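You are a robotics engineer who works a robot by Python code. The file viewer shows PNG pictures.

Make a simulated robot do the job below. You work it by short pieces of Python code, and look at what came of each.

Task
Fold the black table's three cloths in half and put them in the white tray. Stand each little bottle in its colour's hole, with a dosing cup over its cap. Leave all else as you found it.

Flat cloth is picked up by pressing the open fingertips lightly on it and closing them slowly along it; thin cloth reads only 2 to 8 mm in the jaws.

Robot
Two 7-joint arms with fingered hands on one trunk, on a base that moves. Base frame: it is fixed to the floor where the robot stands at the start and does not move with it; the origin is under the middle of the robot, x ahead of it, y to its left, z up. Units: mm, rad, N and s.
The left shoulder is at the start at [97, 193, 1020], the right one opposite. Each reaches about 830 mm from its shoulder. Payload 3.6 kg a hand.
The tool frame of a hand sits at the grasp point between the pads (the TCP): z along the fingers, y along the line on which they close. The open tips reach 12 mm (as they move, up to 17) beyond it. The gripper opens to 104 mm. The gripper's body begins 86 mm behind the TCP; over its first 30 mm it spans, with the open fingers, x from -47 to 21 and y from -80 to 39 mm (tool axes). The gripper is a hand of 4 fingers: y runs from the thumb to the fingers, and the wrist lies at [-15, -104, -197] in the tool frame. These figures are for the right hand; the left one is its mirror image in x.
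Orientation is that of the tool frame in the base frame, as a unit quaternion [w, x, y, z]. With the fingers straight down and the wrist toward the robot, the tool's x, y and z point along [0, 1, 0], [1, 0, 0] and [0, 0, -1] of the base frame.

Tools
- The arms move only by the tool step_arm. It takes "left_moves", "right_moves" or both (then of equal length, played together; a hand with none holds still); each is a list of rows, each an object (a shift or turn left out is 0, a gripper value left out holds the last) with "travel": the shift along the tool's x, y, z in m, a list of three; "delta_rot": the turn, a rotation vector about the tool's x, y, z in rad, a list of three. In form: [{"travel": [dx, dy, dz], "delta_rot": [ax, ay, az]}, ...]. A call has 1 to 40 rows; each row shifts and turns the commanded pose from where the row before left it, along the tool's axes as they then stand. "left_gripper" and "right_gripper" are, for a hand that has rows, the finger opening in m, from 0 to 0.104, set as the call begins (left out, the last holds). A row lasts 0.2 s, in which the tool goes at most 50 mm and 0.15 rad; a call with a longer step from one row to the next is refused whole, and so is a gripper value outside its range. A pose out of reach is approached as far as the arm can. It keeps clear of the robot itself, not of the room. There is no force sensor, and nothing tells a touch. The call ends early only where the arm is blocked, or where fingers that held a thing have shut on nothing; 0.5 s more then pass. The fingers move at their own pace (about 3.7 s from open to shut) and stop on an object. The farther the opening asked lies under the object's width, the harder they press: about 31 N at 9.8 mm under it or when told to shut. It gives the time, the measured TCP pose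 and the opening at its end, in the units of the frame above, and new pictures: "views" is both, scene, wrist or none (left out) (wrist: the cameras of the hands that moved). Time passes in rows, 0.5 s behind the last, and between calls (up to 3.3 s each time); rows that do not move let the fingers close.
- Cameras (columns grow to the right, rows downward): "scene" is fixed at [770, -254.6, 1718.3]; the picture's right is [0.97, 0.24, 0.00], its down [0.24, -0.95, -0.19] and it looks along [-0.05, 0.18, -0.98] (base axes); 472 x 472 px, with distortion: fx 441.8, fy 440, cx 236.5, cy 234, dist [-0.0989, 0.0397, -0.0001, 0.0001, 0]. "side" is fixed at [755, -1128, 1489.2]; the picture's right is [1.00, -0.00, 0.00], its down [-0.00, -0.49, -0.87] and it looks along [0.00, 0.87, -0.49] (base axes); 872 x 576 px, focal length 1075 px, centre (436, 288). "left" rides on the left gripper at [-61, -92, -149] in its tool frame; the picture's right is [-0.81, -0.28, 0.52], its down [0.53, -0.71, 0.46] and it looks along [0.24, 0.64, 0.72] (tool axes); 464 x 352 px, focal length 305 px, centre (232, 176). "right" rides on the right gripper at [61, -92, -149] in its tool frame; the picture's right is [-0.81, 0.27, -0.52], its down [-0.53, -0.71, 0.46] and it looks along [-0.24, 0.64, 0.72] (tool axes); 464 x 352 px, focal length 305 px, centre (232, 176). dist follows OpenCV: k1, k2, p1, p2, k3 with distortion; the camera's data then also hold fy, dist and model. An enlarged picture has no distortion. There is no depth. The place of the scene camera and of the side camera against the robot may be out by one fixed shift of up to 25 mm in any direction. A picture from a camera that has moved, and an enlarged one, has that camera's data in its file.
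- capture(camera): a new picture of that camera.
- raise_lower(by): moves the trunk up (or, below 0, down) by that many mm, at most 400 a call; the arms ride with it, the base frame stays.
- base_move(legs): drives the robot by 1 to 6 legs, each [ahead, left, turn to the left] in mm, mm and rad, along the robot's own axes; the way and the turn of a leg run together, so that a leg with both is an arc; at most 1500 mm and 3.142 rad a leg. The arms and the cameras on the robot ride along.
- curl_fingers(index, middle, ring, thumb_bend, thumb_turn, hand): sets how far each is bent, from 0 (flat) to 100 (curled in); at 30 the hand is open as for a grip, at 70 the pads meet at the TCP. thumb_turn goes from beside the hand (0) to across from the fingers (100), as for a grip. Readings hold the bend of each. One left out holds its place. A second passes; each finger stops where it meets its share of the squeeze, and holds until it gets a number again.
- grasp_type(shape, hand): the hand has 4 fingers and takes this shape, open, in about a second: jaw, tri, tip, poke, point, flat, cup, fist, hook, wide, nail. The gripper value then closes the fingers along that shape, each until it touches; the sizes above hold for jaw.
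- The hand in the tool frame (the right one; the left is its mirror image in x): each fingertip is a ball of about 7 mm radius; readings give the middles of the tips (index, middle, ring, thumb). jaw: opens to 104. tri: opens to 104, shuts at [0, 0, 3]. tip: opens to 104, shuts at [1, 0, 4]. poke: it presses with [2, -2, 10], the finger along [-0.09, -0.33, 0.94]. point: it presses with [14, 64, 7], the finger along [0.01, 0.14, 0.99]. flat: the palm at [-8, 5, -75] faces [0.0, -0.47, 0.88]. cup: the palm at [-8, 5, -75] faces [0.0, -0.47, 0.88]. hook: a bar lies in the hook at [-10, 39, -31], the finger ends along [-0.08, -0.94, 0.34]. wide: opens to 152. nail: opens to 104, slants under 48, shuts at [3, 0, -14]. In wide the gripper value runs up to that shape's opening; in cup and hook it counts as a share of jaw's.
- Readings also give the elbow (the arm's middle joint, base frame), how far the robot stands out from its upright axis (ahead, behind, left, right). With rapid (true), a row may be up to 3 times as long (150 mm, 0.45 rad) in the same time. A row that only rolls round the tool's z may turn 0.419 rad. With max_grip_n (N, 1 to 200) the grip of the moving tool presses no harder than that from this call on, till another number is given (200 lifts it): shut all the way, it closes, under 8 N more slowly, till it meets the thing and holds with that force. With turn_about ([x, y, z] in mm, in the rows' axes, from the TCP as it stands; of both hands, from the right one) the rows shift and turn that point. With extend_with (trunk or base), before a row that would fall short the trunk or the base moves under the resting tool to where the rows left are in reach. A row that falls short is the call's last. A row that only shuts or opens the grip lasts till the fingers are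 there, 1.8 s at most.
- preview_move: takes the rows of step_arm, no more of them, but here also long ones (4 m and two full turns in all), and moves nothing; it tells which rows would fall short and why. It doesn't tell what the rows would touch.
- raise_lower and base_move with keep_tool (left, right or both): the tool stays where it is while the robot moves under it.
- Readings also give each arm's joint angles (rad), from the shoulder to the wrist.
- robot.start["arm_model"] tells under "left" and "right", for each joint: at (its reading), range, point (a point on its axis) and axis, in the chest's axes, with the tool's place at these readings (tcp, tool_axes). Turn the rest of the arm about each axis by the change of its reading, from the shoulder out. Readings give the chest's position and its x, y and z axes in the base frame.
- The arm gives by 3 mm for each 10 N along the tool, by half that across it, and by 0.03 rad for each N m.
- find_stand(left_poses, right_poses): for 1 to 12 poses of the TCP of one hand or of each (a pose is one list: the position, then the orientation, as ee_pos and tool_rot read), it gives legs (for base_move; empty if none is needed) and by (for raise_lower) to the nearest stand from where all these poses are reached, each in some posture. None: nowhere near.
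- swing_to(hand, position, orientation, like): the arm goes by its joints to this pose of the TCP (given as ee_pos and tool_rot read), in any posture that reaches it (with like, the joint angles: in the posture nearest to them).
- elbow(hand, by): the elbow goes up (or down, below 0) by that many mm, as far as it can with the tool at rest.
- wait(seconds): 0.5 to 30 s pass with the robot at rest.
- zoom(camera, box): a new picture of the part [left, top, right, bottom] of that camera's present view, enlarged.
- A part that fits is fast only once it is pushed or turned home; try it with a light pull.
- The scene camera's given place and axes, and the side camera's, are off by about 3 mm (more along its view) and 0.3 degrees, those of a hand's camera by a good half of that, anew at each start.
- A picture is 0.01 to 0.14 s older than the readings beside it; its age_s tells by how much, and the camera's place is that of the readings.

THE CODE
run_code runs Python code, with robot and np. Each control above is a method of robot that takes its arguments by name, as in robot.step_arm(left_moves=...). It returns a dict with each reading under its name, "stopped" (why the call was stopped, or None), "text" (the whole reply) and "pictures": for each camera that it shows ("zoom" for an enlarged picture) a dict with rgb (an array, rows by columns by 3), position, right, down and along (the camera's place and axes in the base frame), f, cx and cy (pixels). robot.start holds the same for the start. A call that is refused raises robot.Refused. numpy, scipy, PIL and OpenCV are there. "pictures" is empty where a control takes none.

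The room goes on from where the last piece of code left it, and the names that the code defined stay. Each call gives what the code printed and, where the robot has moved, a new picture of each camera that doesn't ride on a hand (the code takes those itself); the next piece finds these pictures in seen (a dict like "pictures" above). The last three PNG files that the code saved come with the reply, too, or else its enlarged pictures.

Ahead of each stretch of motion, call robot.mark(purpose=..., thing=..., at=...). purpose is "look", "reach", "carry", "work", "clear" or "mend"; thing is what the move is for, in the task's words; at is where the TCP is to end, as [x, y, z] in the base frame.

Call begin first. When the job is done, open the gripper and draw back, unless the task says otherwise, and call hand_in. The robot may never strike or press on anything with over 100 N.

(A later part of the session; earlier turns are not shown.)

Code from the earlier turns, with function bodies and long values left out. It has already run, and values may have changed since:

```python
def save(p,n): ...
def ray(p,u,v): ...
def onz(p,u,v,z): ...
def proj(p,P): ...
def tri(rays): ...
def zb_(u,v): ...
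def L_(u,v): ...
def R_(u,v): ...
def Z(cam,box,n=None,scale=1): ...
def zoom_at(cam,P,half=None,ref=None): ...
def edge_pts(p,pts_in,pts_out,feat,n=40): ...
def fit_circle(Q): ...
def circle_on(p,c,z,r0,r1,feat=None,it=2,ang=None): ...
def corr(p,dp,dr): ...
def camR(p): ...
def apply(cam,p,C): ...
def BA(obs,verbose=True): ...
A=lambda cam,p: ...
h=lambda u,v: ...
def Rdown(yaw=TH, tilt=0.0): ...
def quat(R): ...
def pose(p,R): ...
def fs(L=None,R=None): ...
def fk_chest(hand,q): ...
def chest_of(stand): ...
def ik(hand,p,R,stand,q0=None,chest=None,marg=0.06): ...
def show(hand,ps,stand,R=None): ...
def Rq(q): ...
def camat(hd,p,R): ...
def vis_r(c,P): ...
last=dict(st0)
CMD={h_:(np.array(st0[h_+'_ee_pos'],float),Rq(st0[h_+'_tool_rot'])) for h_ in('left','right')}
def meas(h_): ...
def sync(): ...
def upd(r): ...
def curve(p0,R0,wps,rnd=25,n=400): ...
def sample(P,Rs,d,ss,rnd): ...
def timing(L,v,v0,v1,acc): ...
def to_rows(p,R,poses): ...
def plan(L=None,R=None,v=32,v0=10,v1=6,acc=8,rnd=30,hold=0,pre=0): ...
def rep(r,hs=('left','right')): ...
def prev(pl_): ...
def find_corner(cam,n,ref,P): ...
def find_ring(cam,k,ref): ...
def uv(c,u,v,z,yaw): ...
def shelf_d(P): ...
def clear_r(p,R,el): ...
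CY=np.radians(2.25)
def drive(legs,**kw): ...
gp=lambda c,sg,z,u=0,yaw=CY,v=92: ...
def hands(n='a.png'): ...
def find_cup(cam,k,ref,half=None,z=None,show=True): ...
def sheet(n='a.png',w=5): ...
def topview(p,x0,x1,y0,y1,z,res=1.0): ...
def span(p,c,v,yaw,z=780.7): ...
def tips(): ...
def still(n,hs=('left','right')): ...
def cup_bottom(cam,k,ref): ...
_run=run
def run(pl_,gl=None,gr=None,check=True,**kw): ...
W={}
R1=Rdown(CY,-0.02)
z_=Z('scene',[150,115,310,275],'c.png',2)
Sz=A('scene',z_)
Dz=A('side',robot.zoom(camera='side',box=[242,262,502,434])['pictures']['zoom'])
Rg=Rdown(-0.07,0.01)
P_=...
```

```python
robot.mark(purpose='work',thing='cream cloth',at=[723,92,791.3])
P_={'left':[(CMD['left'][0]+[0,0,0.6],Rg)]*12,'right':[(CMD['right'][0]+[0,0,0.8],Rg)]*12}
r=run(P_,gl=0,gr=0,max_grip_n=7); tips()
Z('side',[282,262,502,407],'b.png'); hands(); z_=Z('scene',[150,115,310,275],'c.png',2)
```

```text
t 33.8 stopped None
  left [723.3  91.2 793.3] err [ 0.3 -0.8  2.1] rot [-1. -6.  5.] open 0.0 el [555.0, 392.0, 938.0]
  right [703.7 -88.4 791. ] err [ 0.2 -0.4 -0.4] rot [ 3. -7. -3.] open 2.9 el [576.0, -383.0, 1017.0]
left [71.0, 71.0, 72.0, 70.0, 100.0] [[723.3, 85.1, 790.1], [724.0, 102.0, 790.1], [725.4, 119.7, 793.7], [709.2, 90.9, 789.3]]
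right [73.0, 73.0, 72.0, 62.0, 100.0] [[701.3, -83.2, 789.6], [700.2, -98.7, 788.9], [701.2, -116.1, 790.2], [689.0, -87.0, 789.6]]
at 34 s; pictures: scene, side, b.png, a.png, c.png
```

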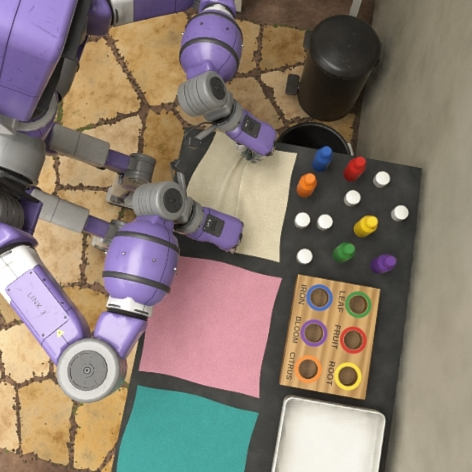

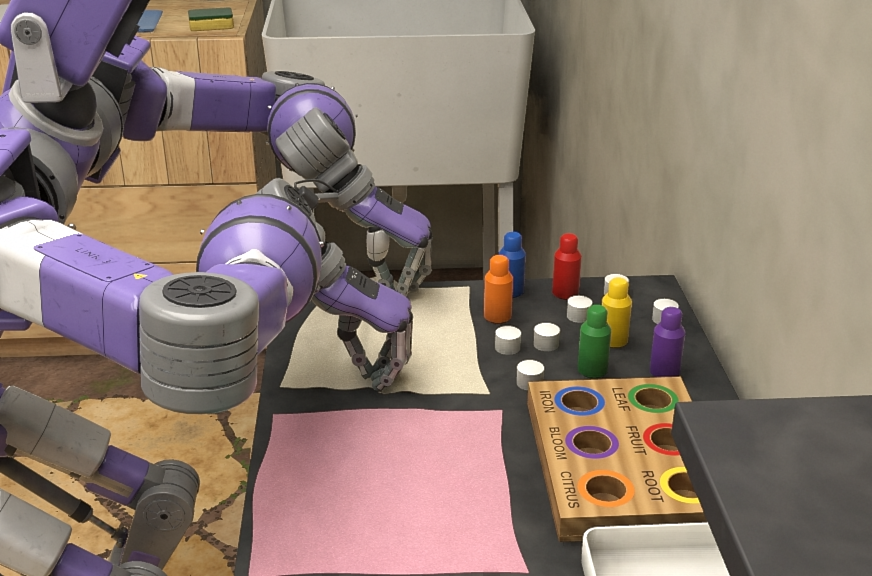

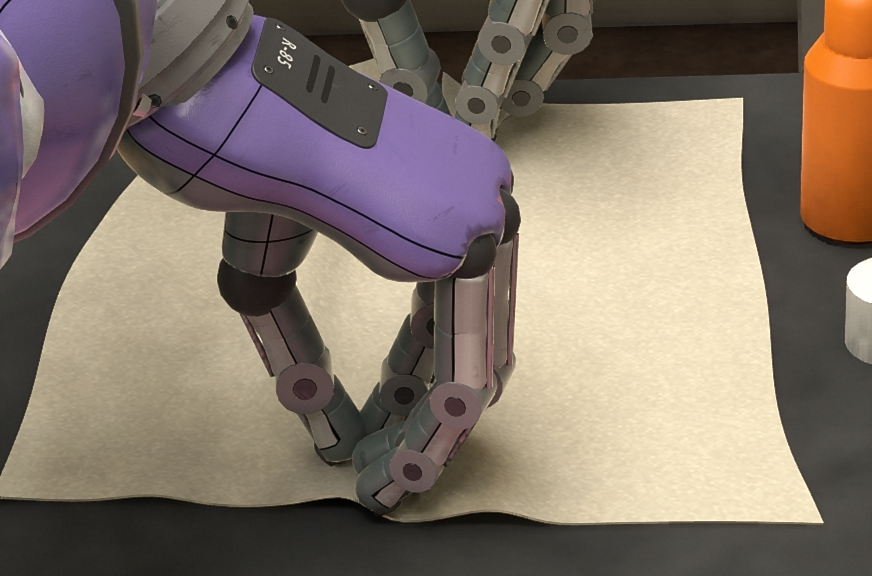

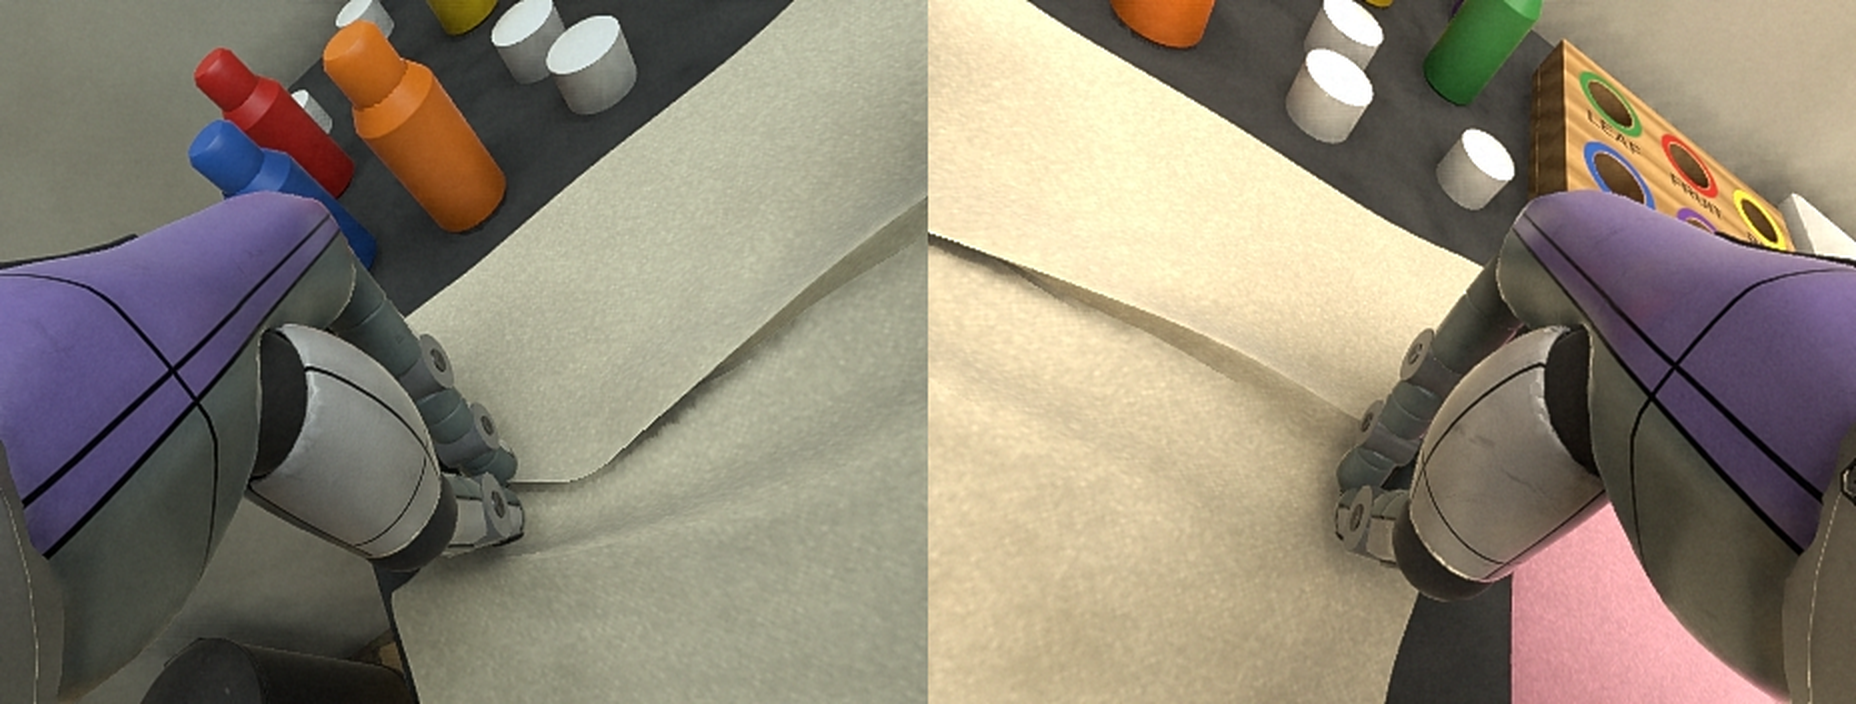

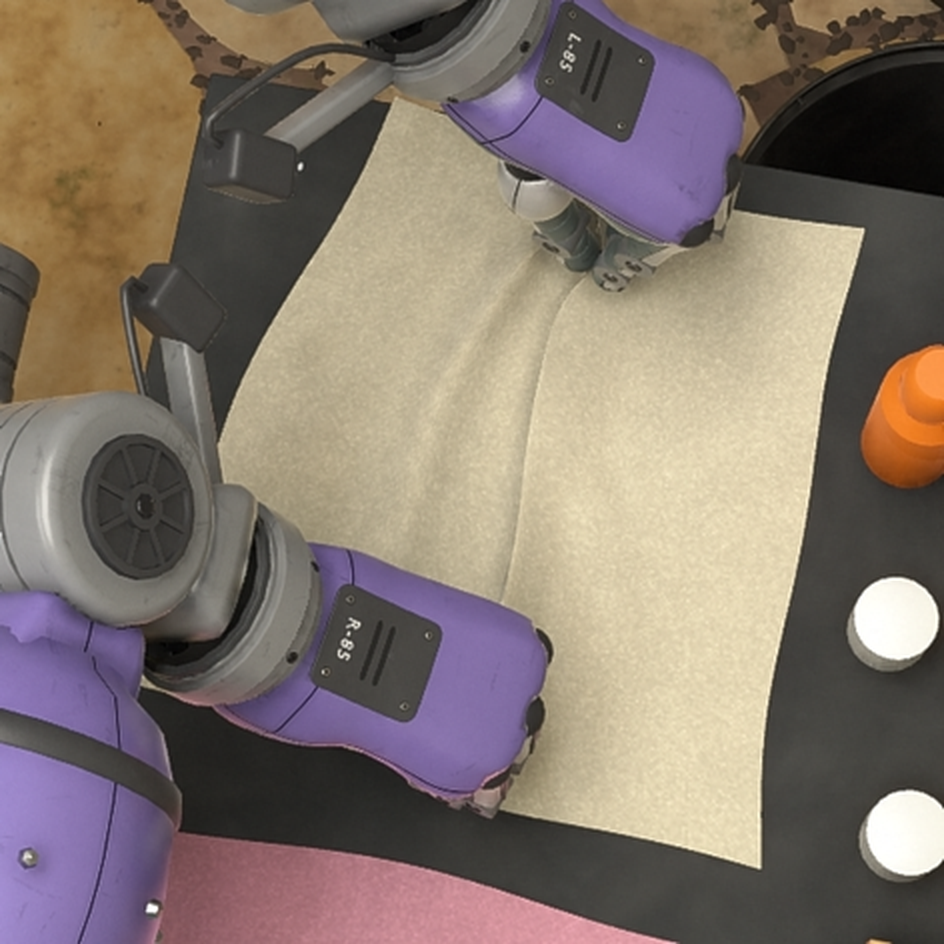

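```python
Z('left',[215,205,305,273],'a.png',2); Z('scene',[225,135,285,195],'b.png',2); Z('side',[365,262,445,315],'c.png',1);
```

```text
at 34 s; pictures: a.png, b.png, c.png
```

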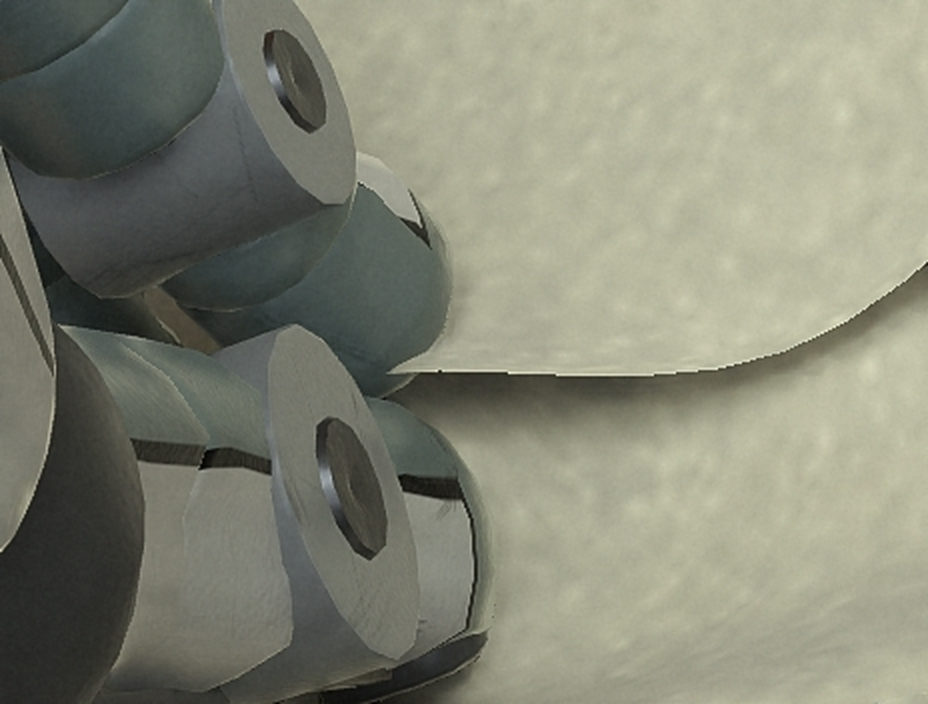

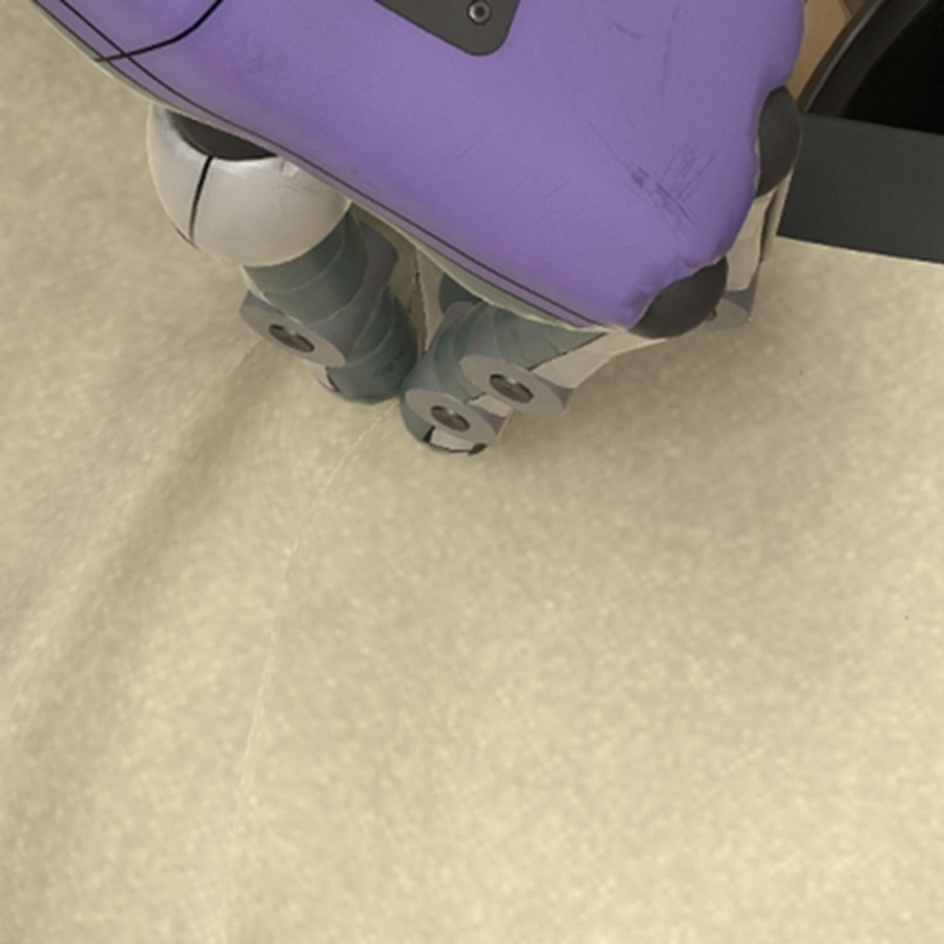

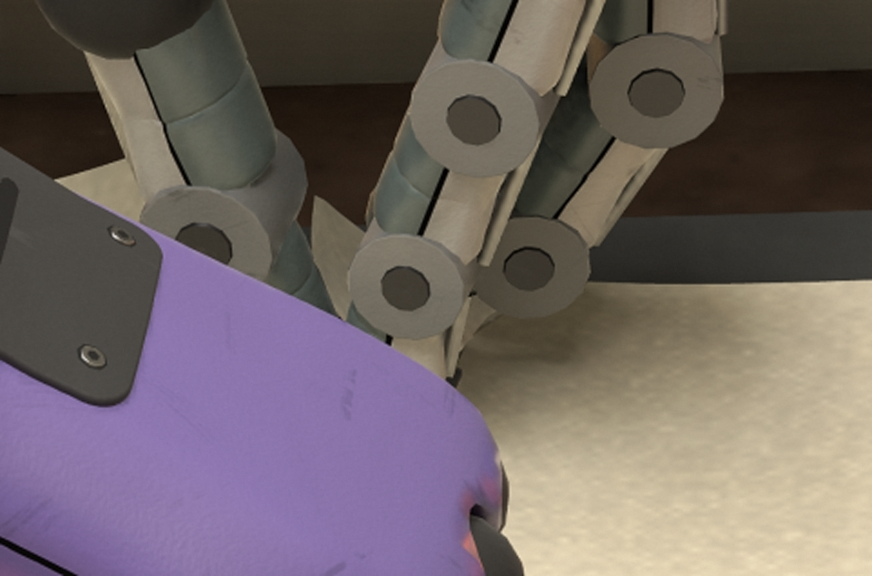

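```python
robot.mark(purpose='mend',thing='cream cloth',at=[708,-88,815])
r=run(plan(L=[([723,92,818],Rg)],R=[([708,-88,815],Rg)],v=9,v0=7,v1=5),gr=80); tips()
Z('side',[282,252,502,397],'b.png'); hands(); z_=Z('scene',[150,115,310,275],'c.png',2)
```

```text
t 35.0 stopped None
  left [722.8  92.4 817.6] err [-0.2  0.4 -0.4] rot [2. 0. 5.] open 0.0 el [560.0, 390.0, 949.0]
  right [708.4 -88.4 813.9] err [ 0.4 -0.4 -1.1] rot [ 3. -7. -3.] open 80.3 el [576.0, -384.0, 1029.0]
left [71.0, 72.0, 72.0, 70.0, 100.0] [[722.7, 86.3, 814.4], [721.5, 103.0, 814.7], [724.9, 120.9, 818.1], [709.9, 92.6, 813.4]]
right [39.0, 39.0, 39.0, 39.0, 99.0] [[756.0, -86.0, 811.0], [754.4, -102.9, 810.6], [754.2, -118.6, 814.1], [660.4, -84.5, 809.2]]
at 35 s; pictures: scene, side, b.png, a.png, c.png
```

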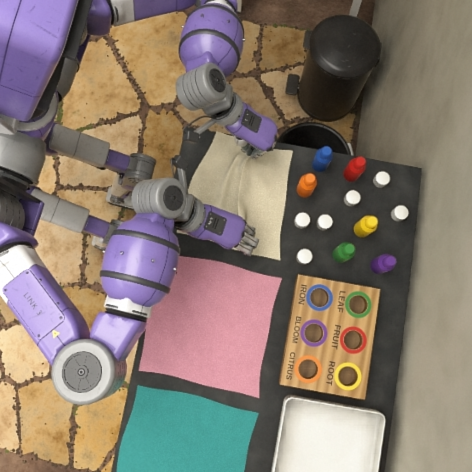

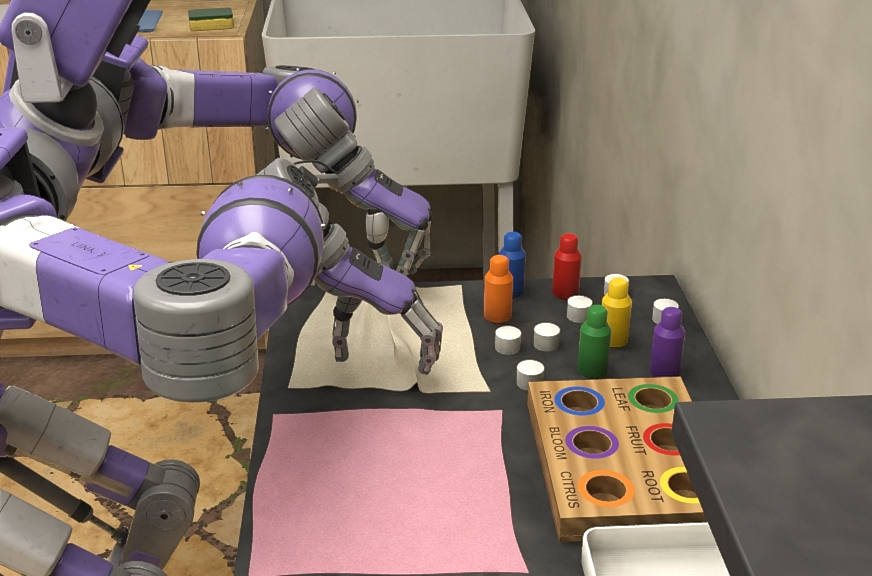

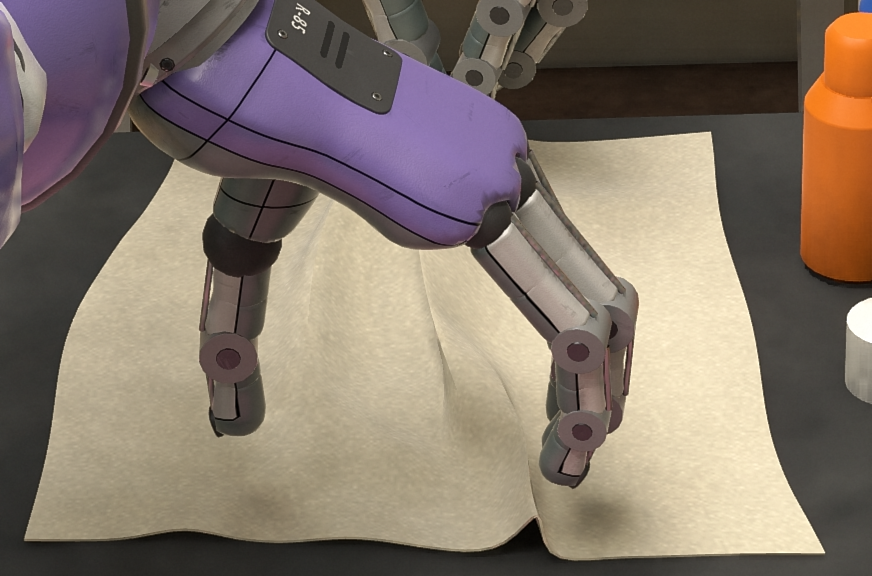

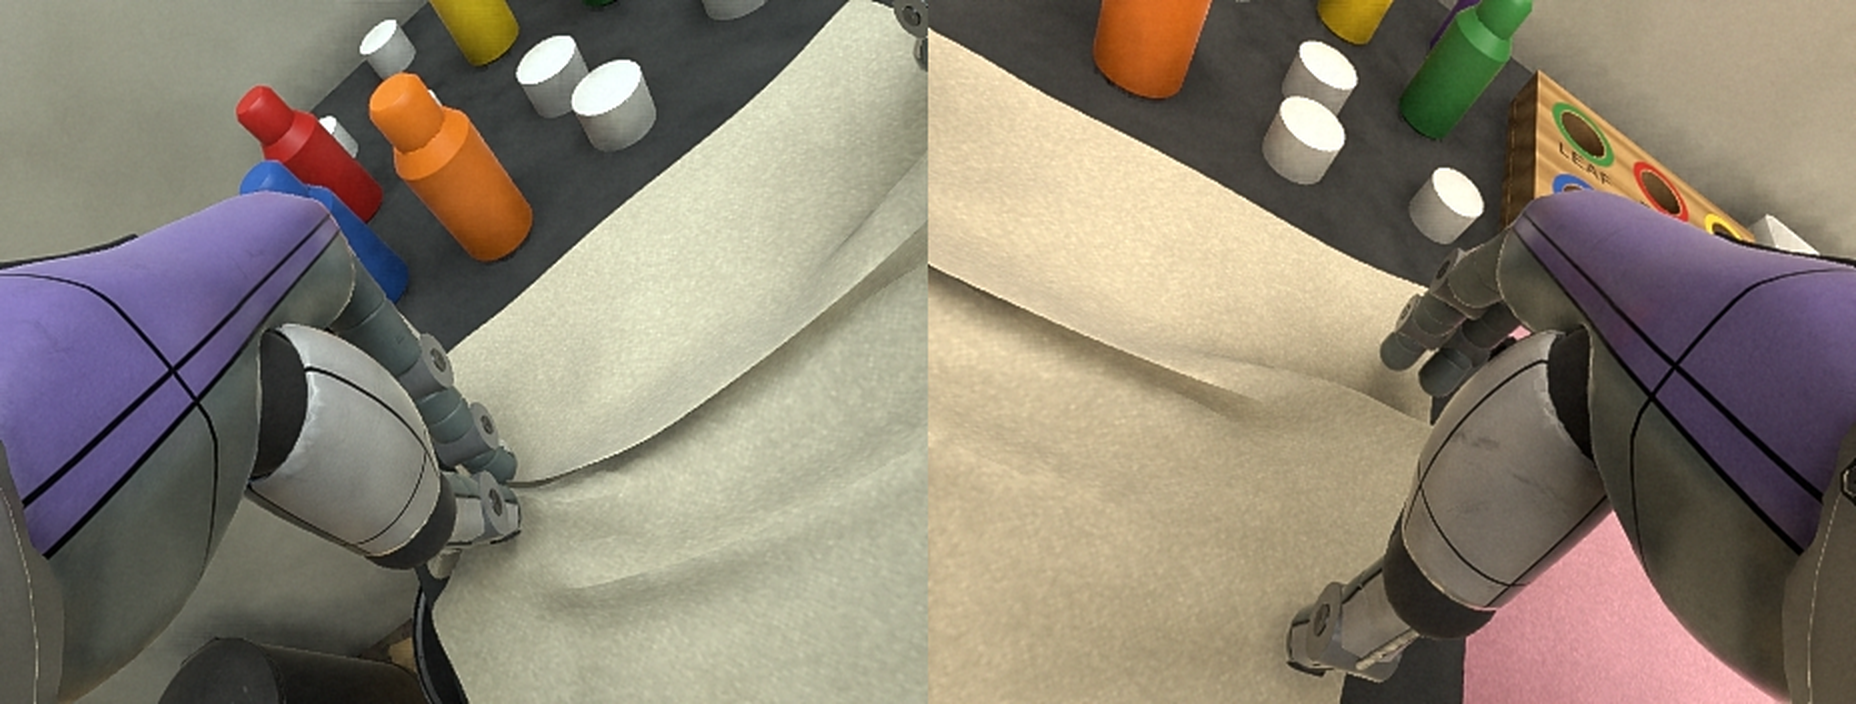

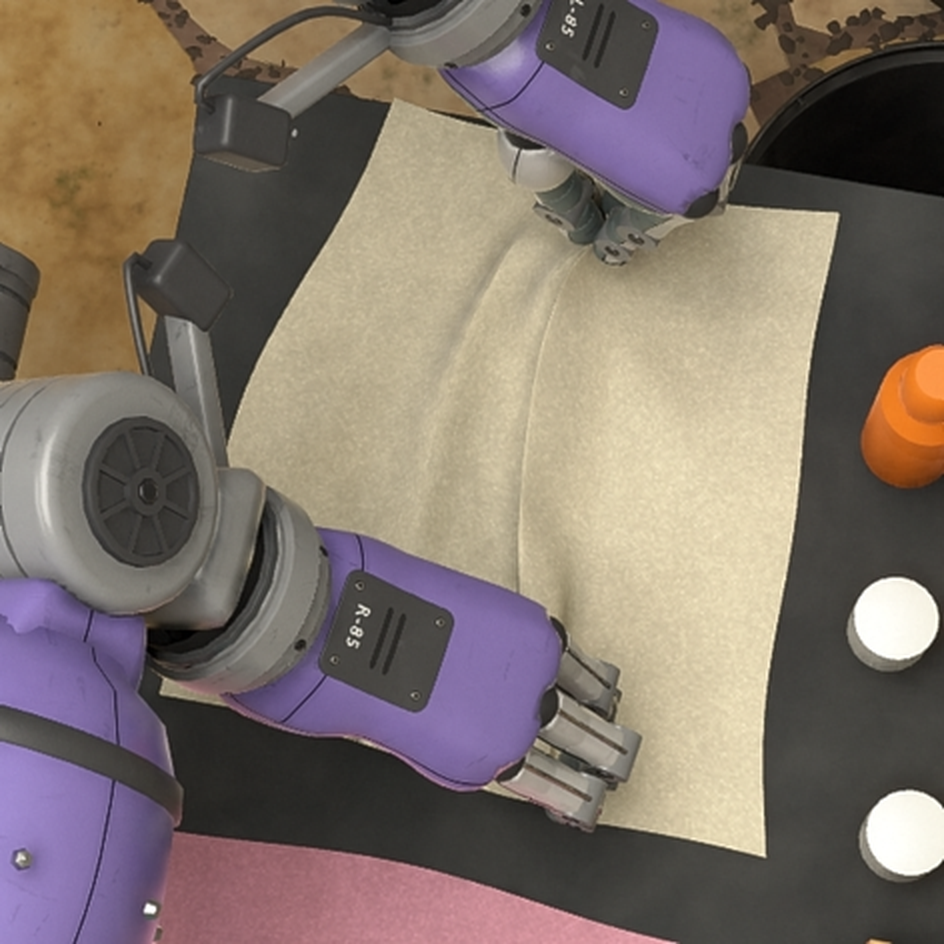

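```python
robot.mark(purpose='mend',thing='cream cloth',at=[718,-82,790])
Rr=Rdown(0.0,0.0)
r=run(plan(R=[([713,-82,802],Rr),([713,-82,789.8],Rr)],v=9,v0=8,v1=2,acc=3,rnd=4)); tips()
r=run(plan(R=[([719,-82,789.8],Rr)],v=4,v0=4,v1=3,hold=1),gr=104); tips()
Z('side',[282,272,502,417],'b.png'); hands(); z_=Z('scene',[150,115,310,275],'c.png',2)
```

```text
t 36.3 stopped None
  right [714.7 -82.3 791.5] err [ 1.7 -0.3  1.7] rot [ -1. -13.  -1.] open 79.7 el [576.0, -383.0, 1017.0]
left [71.0, 72.0, 72.0, 70.0, 100.0] [[722.5, 86.2, 814.6], [721.3, 102.9, 814.9], [724.7, 120.8, 818.2], [709.7, 92.5, 813.6]]
right [39.0, 39.0, 39.0, 39.0, 98.0] [[762.0, -76.5, 788.4], [761.6, -93.5, 788.0], [762.6, -109.2, 791.6], [666.0, -82.0, 787.7]]
t 37.4 stopped None
  right [719.4 -82.2 789.6] err [ 0.4 -0.2 -0.2] rot [  0. -11.   1.] open 104.0 el [577.0, -382.0, 1019.0]
left [71.0, 72.0, 72.0, 70.0, 100.0] [[722.6, 86.3, 814.4], [721.4, 103.0, 814.7], [724.8, 120.9, 818.0], [709.8, 92.6, 813.4]]
right [30.0, 26.0, 30.0, 27.0, 97.0] [[778.5, -75.8, 786.8], [784.0, -92.8, 787.2], [779.2, -109.8, 790.5], [658.0, -82.7, 788.2]]
at 37 s; pictures: scene, side, b.png, a.png, c.png
```

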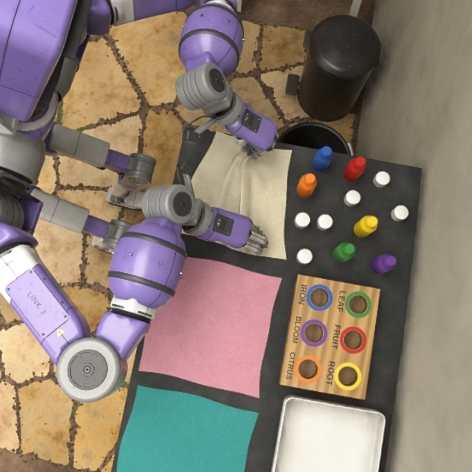

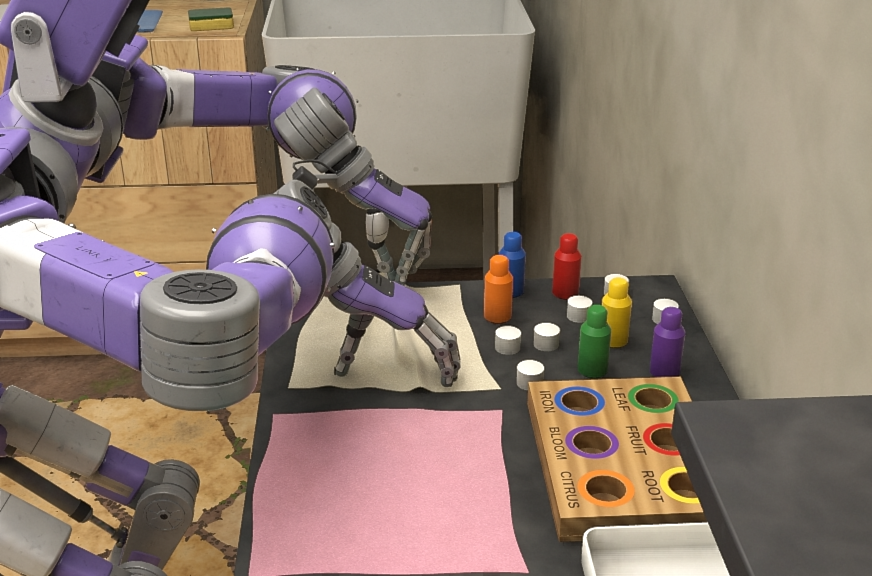

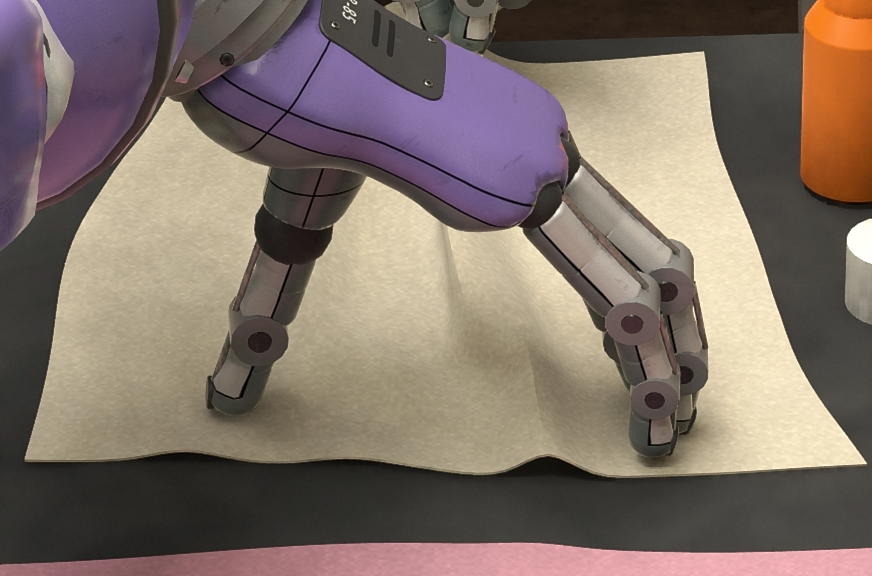

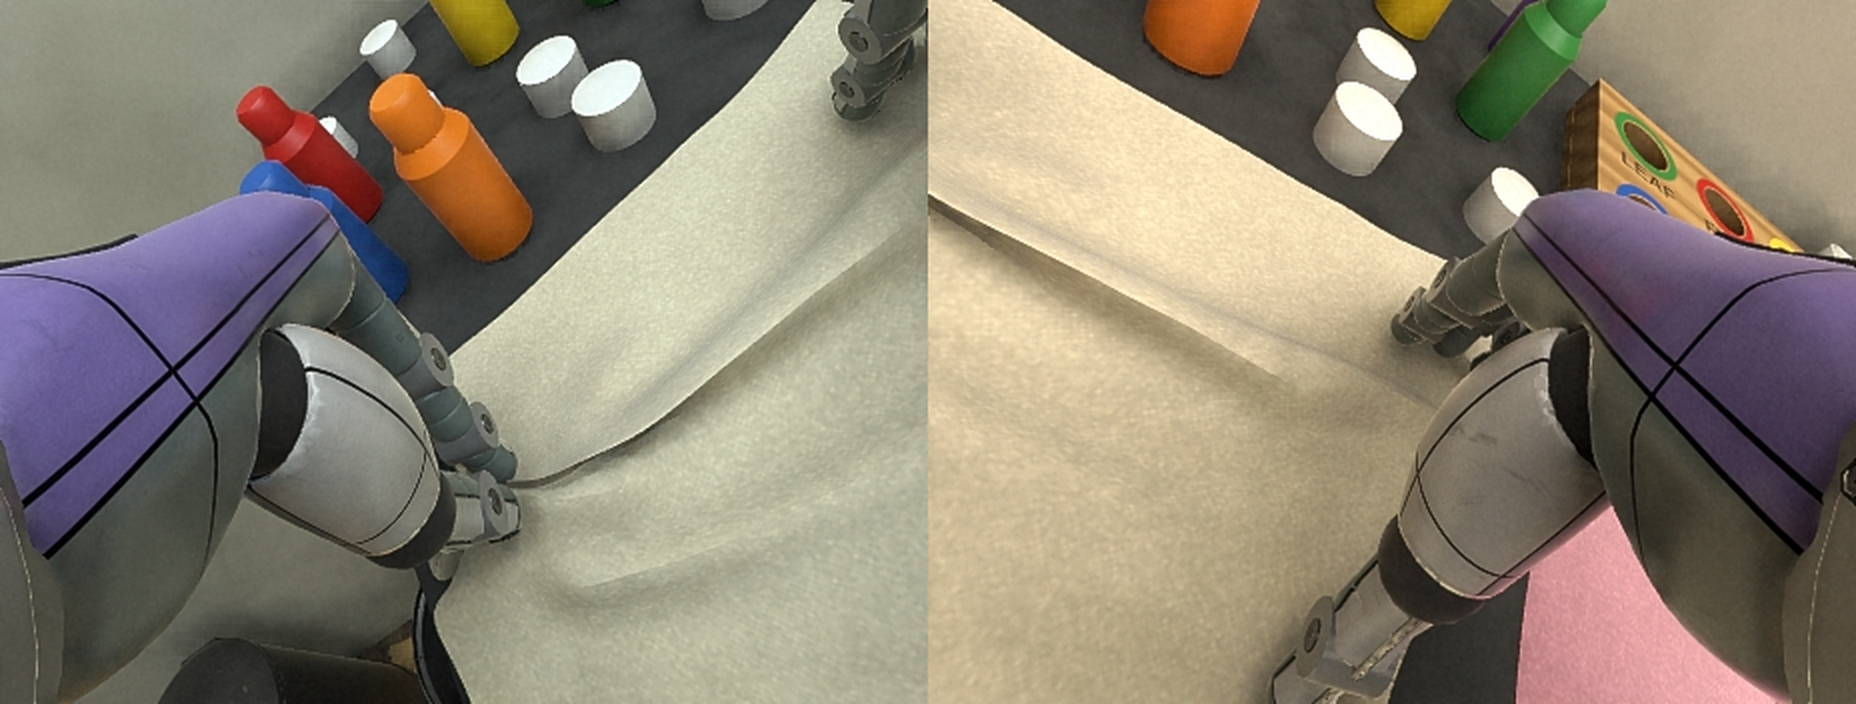

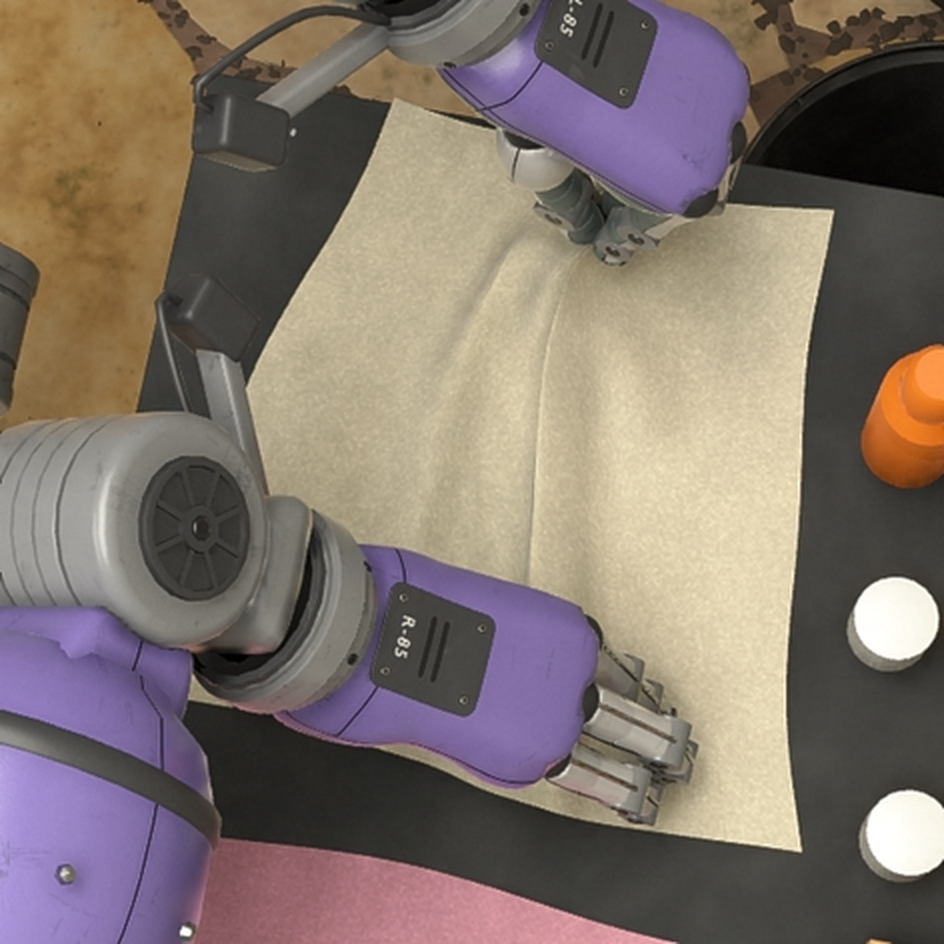

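```python
robot.mark(purpose='work',thing='cream cloth',at=[721,-82,789.3])
Rr=Rdown(0.0,0.008)
r=run({'right':[(np.array([719.5,-82,789.2]),Rr)]}); tips()
r=upd(robot.curl_fingers(index=44,middle=44,ring=44,thumb_bend=44,hand='right')); rep(r,['right']); tips()
Z('side',[282,272,502,417],'b.png'); hands(); z_=Z('scene',[150,115,310,275],'c.png',2)
```

```text
t 38.1 stopped None
  right [720.2 -82.2 790. ] err [ 0.7 -0.2  0.8] rot [  1. -10.   3.] open 98.9 el [576.0, -383.0, 1019.0]
left [71.0, 72.0, 72.0, 70.0, 100.0] [[722.6, 86.3, 814.4], [721.4, 103.0, 814.7], [724.8, 120.9, 818.0], [709.8, 92.6, 813.4]]
right [30.0, 29.0, 30.0, 34.0, 97.0] [[779.3, -75.7, 787.6], [781.2, -93.2, 787.8], [780.1, -109.7, 791.3], [658.8, -82.8, 788.2]]
t 39.4 stopped None
  right [719.9 -82.1 790.9] err [ 0.4 -0.1  1.7] rot [  1. -10.   3.] open 90.6 el [576.0, -383.0, 1019.0]
left [71.0, 72.0, 72.0, 70.0, 100.0] [[722.4, 86.2, 814.5], [721.2, 102.9, 814.8], [724.6, 120.8, 818.1], [709.7, 91.6, 813.4]]
right [33.0, 30.0, 38.0, 39.0, 97.0] [[772.6, -75.1, 787.0], [779.6, -92.7, 787.7], [767.3, -109.2, 789.4], [666.9, -80.4, 787.2]]
at 40 s; pictures: scene, side, b.png, a.png, c.png
```

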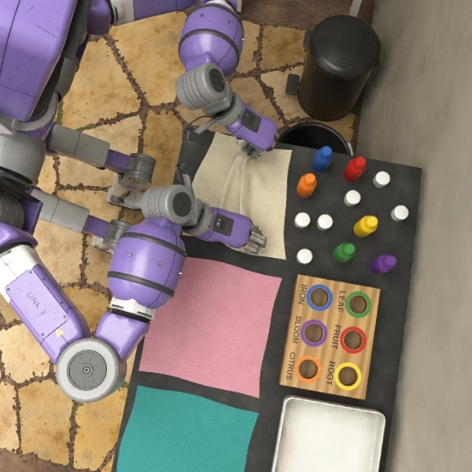

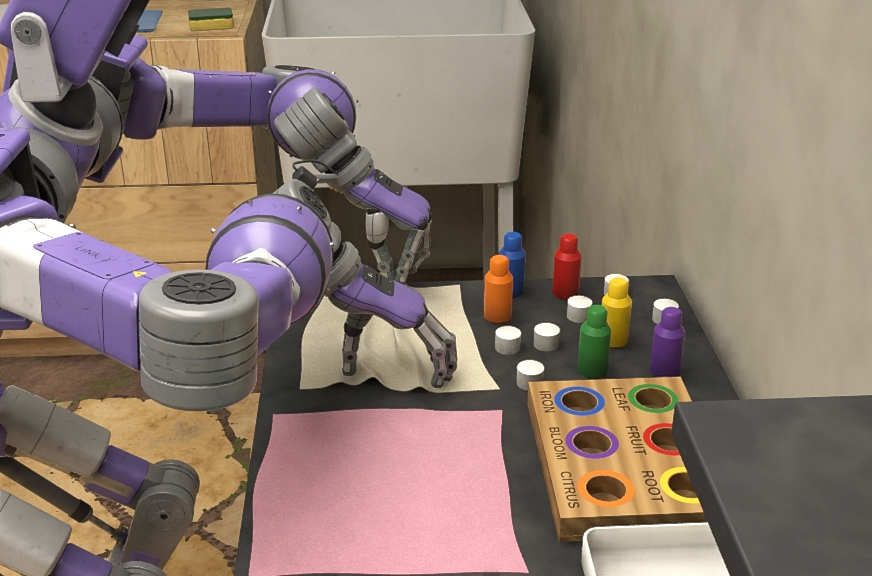

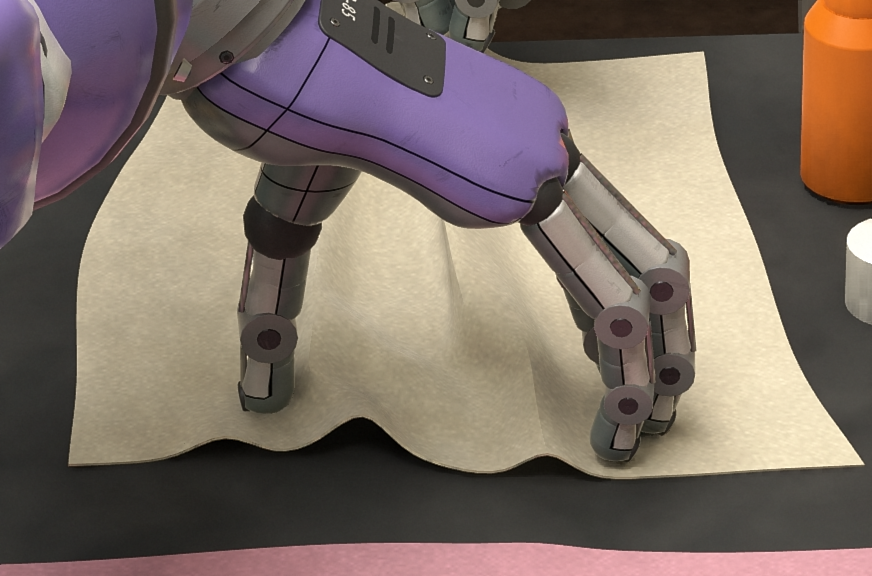

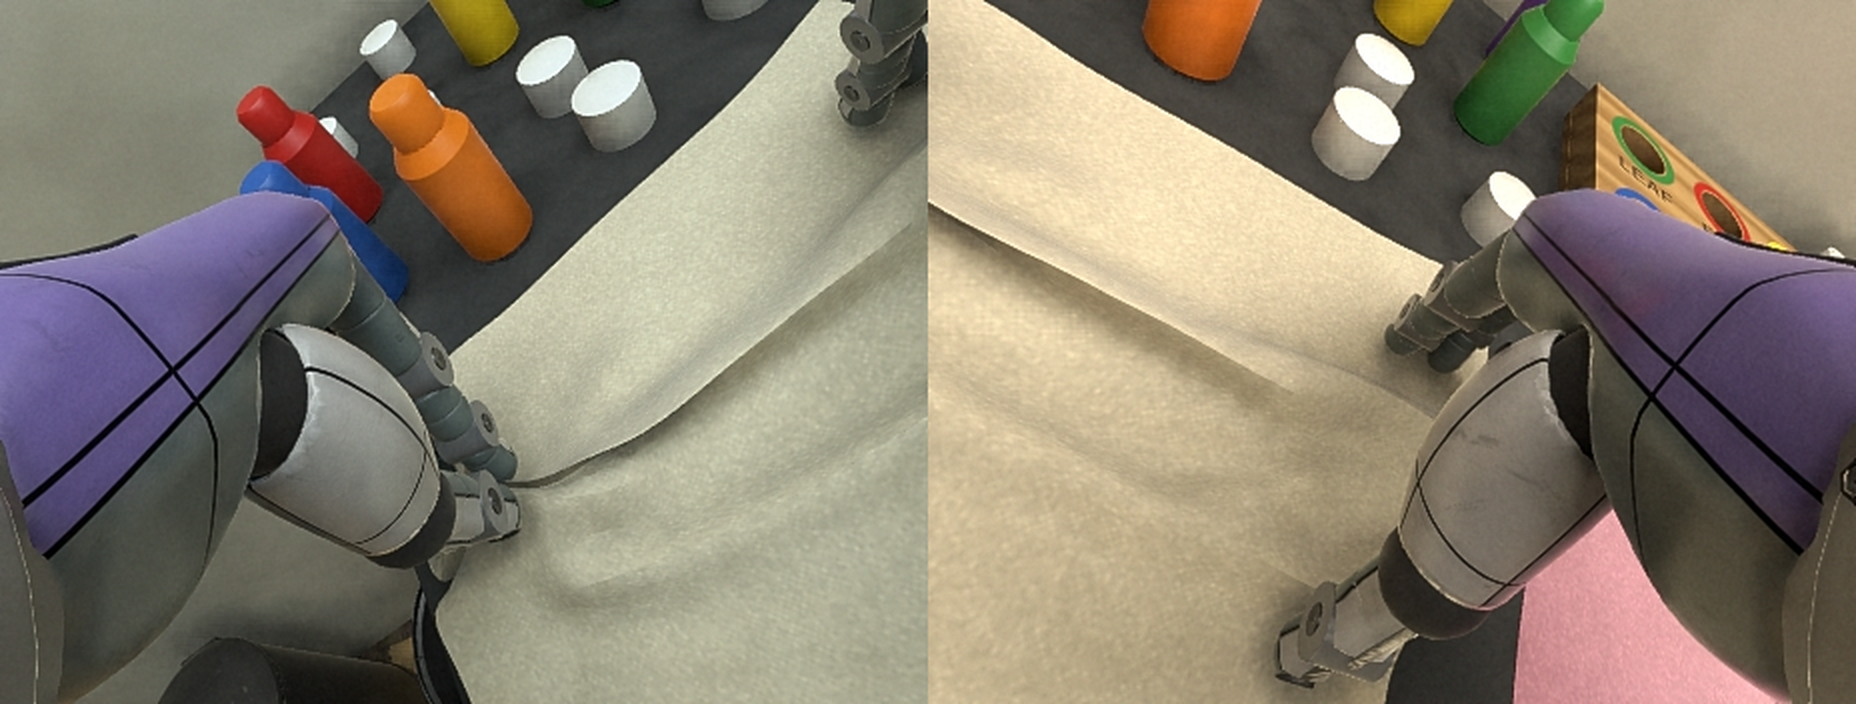

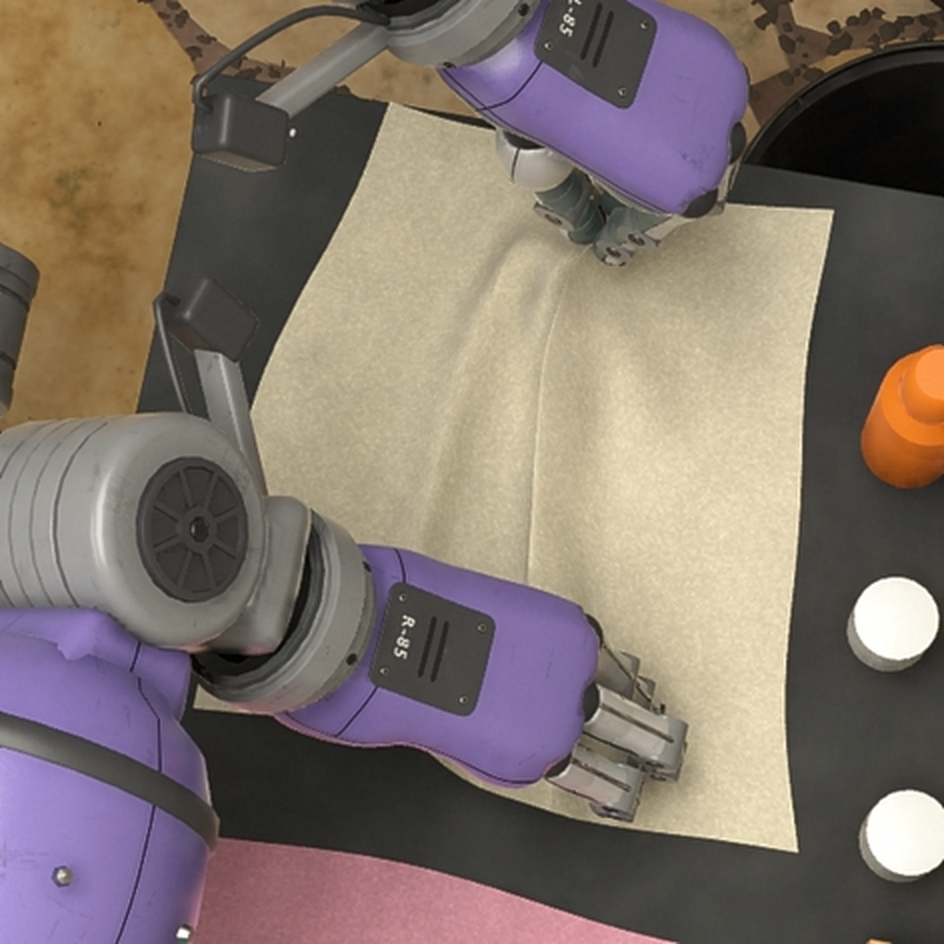

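```python
robot.mark(purpose='mend',thing='cream cloth',at=[723,88,860])
r=run(plan(L=[([723,88,860],Rdown(0,0.01))],R=[([722,-84,818],Rr)],v=12,v0=10,v1=6)); tips()
Z('side',[282,252,502,397],'b.png'); hands(); z_=Z('scene',[150,115,310,275],'c.png',2)
```

```text
t 40.8 stopped None
  left [722.8  87.9 859.9] err [-0.2 -0.1 -0.1] rot [-0. -4.  3.] open 0.0 el [576.0, 377.0, 971.0]
  right [723.  -84.4 817.2] err [ 1.  -0.4 -0.8] rot [ 1. -8. -6.] open 76.2 el [574.0, -385.0, 1033.0]
left [71.0, 72.0, 72.0, 70.0, 100.0] [[723.2, 81.8, 856.7], [720.8, 98.4, 857.0], [722.9, 116.5, 860.3], [710.1, 86.4, 855.5]]
right [37.0, 43.0, 38.0, 43.0, 97.0] [[772.3, -78.0, 812.7], [764.5, -95.6, 811.9], [770.2, -111.9, 815.6], [680.9, -81.1, 812.7]]
at 41 s; pictures: scene, side, b.png, a.png, c.png
```

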